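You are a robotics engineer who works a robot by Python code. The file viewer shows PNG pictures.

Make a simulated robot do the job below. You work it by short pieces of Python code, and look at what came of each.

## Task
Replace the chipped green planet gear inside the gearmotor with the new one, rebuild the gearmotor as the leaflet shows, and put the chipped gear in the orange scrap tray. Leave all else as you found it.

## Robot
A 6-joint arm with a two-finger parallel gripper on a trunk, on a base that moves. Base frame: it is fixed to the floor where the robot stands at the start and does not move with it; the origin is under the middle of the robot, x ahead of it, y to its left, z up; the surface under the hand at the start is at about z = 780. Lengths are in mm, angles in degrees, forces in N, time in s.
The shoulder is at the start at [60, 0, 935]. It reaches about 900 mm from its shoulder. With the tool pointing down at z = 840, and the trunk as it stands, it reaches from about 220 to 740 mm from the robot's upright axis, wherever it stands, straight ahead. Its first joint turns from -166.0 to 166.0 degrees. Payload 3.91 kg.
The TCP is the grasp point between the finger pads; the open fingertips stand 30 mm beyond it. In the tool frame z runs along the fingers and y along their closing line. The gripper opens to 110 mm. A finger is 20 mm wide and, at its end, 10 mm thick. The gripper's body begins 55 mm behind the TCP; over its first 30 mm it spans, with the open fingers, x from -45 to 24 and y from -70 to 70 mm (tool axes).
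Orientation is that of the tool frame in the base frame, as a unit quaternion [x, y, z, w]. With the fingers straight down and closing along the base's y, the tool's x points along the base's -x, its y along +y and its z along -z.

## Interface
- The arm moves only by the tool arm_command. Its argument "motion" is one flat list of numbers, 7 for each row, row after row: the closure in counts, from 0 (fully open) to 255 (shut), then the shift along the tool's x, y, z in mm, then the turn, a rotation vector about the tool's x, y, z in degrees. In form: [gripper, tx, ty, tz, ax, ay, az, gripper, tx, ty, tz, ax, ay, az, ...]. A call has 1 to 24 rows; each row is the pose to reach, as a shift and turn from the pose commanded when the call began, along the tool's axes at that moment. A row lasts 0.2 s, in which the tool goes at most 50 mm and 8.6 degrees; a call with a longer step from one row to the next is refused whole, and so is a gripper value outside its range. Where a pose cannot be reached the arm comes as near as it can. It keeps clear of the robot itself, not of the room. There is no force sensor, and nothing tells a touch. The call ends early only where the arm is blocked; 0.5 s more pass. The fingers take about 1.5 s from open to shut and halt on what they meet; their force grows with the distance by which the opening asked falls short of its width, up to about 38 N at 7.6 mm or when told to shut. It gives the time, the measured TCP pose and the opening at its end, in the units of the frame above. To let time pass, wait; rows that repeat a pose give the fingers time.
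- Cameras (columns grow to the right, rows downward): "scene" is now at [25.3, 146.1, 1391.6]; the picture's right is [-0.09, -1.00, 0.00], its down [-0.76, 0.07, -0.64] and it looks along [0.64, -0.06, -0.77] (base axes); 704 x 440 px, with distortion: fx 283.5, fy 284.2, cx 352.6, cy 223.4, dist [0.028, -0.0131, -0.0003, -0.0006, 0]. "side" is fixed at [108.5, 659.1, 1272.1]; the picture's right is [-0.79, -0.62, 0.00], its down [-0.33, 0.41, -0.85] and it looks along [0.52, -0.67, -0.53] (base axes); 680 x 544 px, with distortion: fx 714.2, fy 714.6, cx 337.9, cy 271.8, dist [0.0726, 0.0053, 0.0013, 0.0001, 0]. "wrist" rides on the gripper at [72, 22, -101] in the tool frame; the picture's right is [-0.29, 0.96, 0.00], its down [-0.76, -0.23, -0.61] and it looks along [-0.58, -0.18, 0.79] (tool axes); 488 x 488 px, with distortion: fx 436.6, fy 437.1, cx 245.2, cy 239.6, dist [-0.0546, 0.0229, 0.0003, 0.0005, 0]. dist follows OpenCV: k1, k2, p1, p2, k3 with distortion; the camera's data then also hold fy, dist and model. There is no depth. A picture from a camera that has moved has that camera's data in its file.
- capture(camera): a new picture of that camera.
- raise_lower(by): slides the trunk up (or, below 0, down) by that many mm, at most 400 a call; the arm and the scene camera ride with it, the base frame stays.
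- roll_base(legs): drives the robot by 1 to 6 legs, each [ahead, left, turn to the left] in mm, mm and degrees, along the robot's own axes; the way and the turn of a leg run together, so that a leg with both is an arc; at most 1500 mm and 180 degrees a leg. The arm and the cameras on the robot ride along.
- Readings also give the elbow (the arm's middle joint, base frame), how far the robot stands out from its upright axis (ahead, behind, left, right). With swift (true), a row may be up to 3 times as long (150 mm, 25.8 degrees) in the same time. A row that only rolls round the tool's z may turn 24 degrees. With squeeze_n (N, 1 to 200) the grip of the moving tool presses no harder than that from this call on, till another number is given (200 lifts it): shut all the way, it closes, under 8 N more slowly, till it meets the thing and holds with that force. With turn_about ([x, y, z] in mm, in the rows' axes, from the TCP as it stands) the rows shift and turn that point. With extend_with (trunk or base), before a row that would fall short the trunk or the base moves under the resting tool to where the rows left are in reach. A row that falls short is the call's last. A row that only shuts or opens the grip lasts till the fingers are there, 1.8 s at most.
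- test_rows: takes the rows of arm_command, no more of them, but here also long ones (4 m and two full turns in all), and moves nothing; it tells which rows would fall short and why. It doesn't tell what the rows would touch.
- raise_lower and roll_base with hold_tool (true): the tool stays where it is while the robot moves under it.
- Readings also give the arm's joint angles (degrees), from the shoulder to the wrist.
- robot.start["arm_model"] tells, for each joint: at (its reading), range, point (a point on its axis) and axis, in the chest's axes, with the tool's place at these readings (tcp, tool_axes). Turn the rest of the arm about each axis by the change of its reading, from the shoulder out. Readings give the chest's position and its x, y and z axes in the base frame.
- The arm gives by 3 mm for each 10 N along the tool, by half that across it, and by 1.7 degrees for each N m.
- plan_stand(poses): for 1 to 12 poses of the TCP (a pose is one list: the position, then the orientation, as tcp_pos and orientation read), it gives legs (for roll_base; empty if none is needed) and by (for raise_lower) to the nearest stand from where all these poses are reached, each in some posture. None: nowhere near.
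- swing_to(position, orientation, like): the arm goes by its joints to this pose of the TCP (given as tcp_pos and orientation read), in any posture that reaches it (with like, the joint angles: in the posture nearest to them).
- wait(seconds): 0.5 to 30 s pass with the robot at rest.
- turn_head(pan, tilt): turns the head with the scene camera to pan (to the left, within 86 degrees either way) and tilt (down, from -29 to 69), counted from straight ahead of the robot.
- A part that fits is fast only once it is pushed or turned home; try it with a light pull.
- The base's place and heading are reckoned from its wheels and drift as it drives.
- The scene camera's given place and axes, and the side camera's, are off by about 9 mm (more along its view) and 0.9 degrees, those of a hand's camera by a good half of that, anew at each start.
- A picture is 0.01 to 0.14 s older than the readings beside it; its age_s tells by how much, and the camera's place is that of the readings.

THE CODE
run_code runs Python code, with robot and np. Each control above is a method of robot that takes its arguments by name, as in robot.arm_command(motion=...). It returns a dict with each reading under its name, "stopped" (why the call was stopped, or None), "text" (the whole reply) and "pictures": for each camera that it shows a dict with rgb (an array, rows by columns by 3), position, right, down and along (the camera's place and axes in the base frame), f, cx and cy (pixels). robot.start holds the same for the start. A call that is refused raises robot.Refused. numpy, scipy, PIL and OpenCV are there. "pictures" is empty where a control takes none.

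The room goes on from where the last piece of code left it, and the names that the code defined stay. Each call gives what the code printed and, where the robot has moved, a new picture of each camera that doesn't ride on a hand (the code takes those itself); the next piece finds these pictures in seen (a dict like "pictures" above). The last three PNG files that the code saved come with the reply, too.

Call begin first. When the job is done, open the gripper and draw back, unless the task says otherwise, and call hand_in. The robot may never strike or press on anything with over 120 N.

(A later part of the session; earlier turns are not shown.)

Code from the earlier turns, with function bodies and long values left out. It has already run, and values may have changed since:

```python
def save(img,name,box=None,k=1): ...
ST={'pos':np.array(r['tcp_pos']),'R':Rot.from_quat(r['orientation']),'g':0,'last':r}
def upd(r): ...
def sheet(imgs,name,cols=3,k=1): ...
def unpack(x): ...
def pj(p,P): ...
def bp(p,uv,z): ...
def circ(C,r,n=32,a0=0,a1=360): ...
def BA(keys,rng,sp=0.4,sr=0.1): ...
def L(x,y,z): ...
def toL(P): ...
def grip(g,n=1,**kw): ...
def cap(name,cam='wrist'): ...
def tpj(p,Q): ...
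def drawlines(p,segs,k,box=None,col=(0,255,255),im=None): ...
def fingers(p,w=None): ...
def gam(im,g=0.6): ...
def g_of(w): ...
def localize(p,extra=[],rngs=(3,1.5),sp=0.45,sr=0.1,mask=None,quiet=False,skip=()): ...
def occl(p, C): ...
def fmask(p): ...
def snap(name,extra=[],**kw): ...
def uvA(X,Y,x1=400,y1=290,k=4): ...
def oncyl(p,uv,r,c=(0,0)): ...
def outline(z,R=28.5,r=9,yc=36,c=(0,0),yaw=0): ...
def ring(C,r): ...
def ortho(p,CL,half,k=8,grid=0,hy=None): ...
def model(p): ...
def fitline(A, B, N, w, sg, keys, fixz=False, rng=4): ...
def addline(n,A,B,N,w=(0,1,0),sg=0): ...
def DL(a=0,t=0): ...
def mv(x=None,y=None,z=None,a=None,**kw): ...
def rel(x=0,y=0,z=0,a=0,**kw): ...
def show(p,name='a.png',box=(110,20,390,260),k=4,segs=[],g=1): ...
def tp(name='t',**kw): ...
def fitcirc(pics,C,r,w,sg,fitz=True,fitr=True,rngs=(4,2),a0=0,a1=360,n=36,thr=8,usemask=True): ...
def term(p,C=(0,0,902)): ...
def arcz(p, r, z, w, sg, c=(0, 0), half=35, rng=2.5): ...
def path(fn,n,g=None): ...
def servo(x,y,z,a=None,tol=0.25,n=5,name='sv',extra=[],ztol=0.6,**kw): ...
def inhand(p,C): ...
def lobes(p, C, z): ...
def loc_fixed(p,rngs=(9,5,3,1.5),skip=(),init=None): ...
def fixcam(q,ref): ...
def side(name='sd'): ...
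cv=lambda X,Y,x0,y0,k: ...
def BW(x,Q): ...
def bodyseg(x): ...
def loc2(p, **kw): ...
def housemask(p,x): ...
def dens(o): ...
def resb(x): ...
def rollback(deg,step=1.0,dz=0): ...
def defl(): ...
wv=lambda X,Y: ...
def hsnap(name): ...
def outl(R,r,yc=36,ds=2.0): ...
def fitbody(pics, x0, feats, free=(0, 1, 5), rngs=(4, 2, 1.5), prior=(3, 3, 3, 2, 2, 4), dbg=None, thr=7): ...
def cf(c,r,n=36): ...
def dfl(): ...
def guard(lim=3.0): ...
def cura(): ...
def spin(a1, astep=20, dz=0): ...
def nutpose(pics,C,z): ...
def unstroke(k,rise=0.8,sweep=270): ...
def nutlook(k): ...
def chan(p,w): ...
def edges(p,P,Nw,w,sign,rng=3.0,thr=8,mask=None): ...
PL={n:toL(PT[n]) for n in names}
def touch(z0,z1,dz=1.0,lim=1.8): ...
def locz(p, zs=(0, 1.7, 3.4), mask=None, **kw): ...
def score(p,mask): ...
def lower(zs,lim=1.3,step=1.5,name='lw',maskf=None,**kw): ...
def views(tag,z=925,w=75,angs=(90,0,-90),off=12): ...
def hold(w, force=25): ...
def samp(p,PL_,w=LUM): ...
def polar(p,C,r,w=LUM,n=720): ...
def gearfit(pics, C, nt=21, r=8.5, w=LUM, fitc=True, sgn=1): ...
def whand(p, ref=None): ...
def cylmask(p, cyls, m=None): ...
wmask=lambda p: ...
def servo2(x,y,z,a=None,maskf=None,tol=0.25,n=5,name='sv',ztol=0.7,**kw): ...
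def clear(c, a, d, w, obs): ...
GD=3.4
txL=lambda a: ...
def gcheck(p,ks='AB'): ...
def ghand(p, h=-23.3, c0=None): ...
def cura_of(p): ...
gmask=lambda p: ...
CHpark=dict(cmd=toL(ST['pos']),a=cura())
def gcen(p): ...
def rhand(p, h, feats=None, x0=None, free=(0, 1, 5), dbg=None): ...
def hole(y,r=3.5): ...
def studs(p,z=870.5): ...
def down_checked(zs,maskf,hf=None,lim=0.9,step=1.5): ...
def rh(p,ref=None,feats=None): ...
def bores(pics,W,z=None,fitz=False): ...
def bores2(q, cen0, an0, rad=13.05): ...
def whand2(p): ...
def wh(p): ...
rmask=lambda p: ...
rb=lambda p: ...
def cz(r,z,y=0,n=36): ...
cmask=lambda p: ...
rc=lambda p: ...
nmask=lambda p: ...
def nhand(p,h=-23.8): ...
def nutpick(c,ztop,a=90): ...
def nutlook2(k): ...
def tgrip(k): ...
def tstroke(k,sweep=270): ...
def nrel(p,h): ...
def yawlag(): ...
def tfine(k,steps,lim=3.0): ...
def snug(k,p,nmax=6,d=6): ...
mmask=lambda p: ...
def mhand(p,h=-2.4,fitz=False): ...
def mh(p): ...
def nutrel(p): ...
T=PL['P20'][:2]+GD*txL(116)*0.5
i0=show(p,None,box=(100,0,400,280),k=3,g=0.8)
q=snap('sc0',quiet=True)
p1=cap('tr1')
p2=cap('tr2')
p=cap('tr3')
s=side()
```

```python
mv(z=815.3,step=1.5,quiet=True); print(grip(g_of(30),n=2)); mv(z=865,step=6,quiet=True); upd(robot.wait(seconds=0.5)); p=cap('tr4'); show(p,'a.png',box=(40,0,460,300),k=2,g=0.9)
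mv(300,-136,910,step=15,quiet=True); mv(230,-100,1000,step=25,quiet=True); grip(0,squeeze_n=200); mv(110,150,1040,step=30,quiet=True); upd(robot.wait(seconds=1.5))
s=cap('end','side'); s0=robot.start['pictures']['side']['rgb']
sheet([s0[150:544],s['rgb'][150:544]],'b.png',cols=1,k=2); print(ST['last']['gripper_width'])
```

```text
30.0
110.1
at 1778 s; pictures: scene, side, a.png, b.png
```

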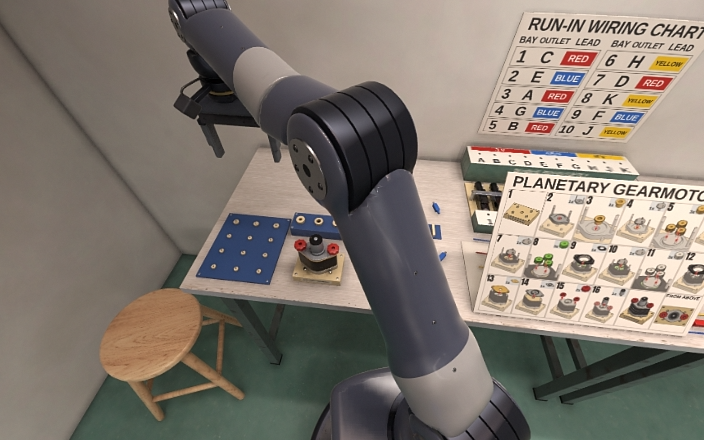

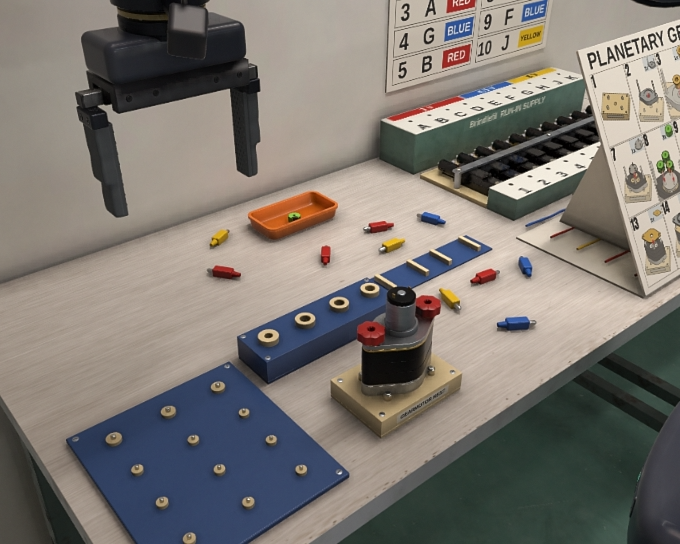

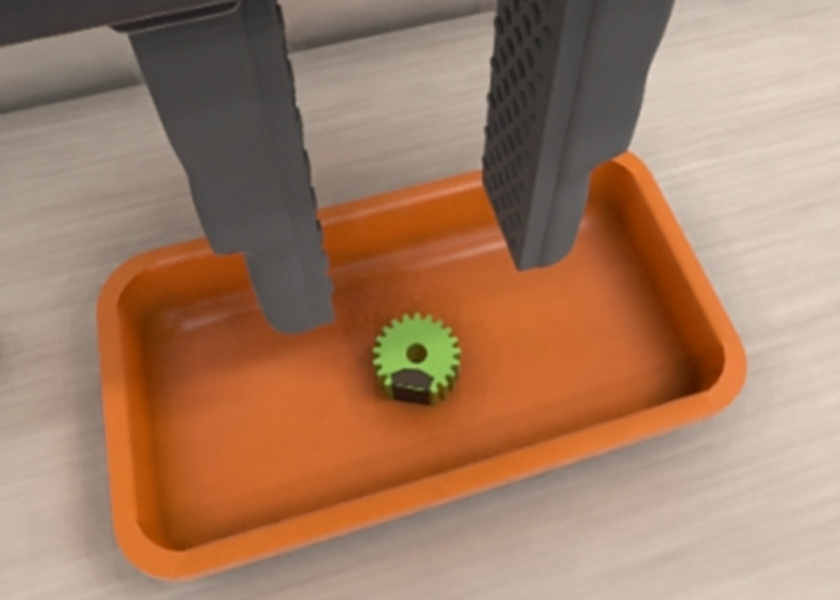

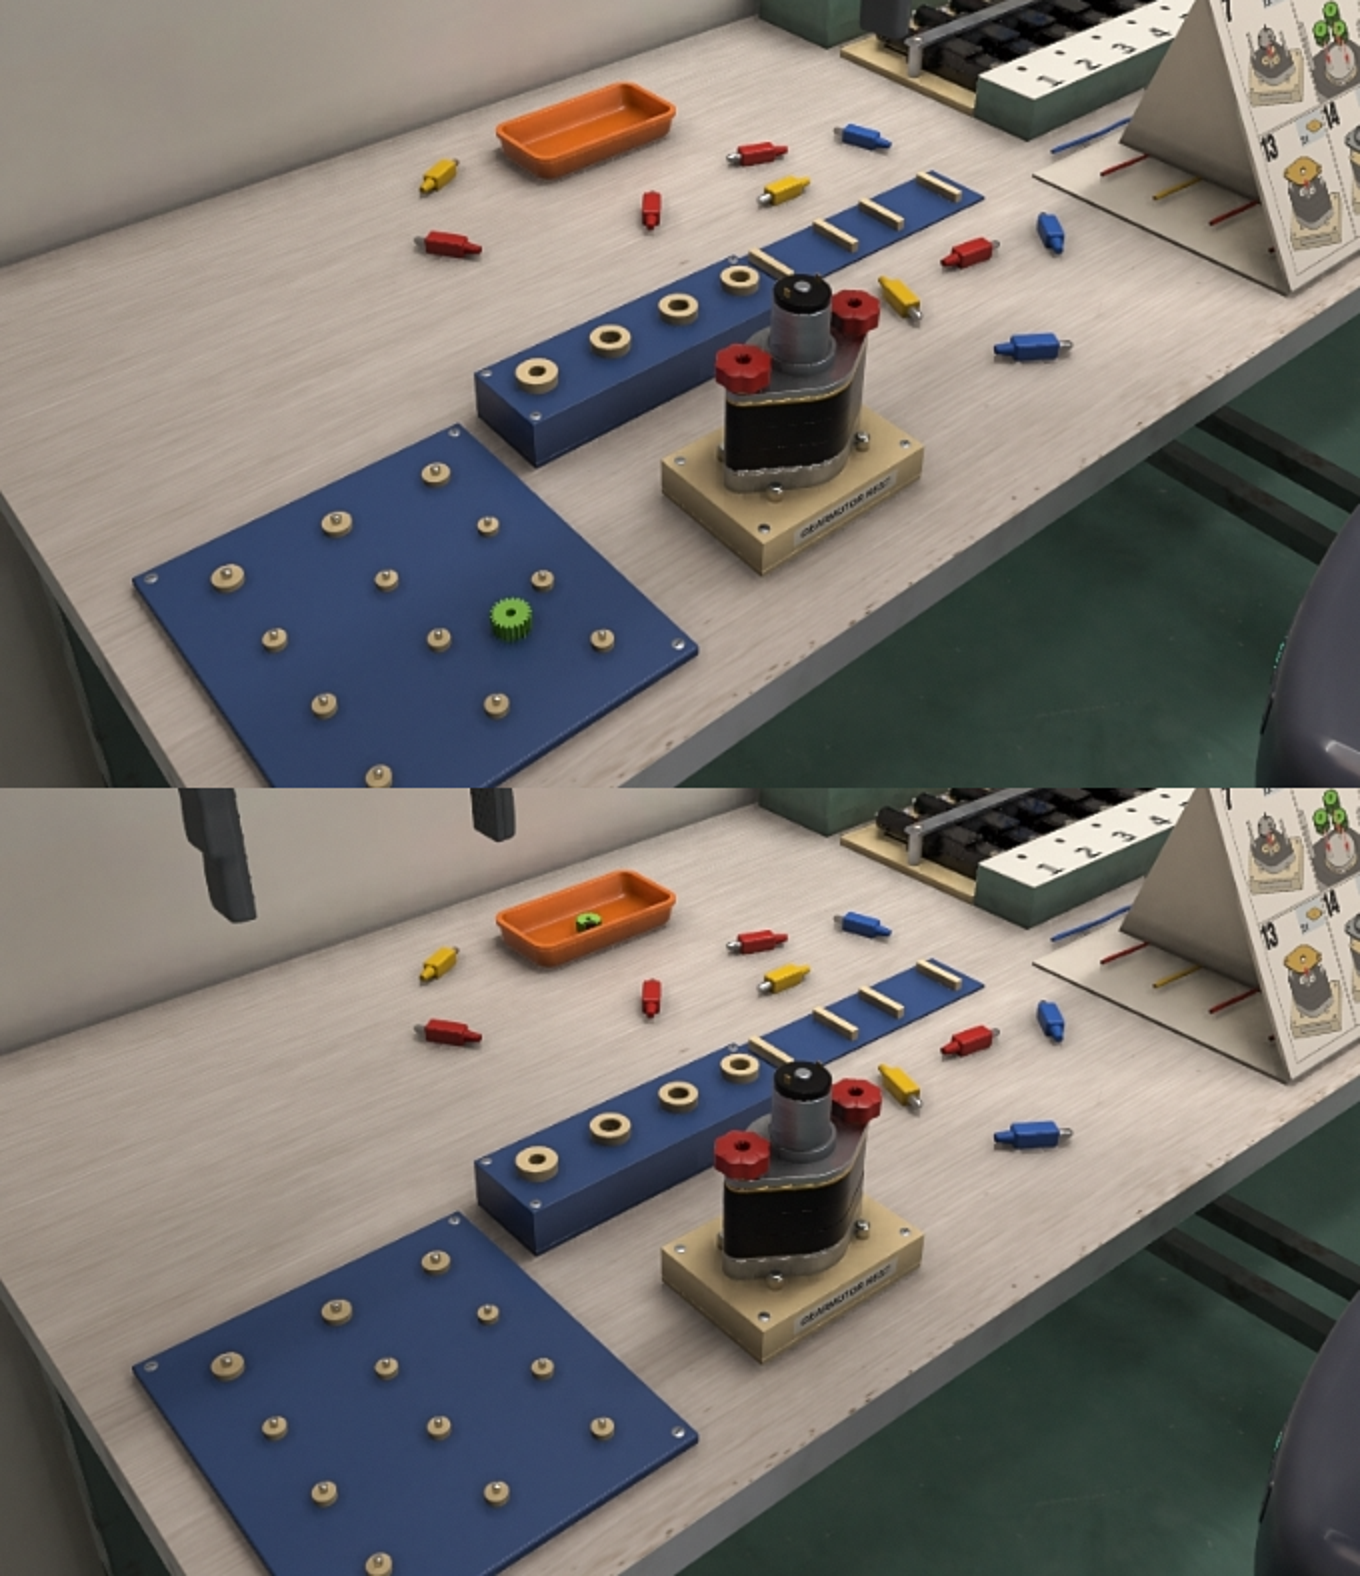

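Request:
hand_in()

```text
Handed in.
```

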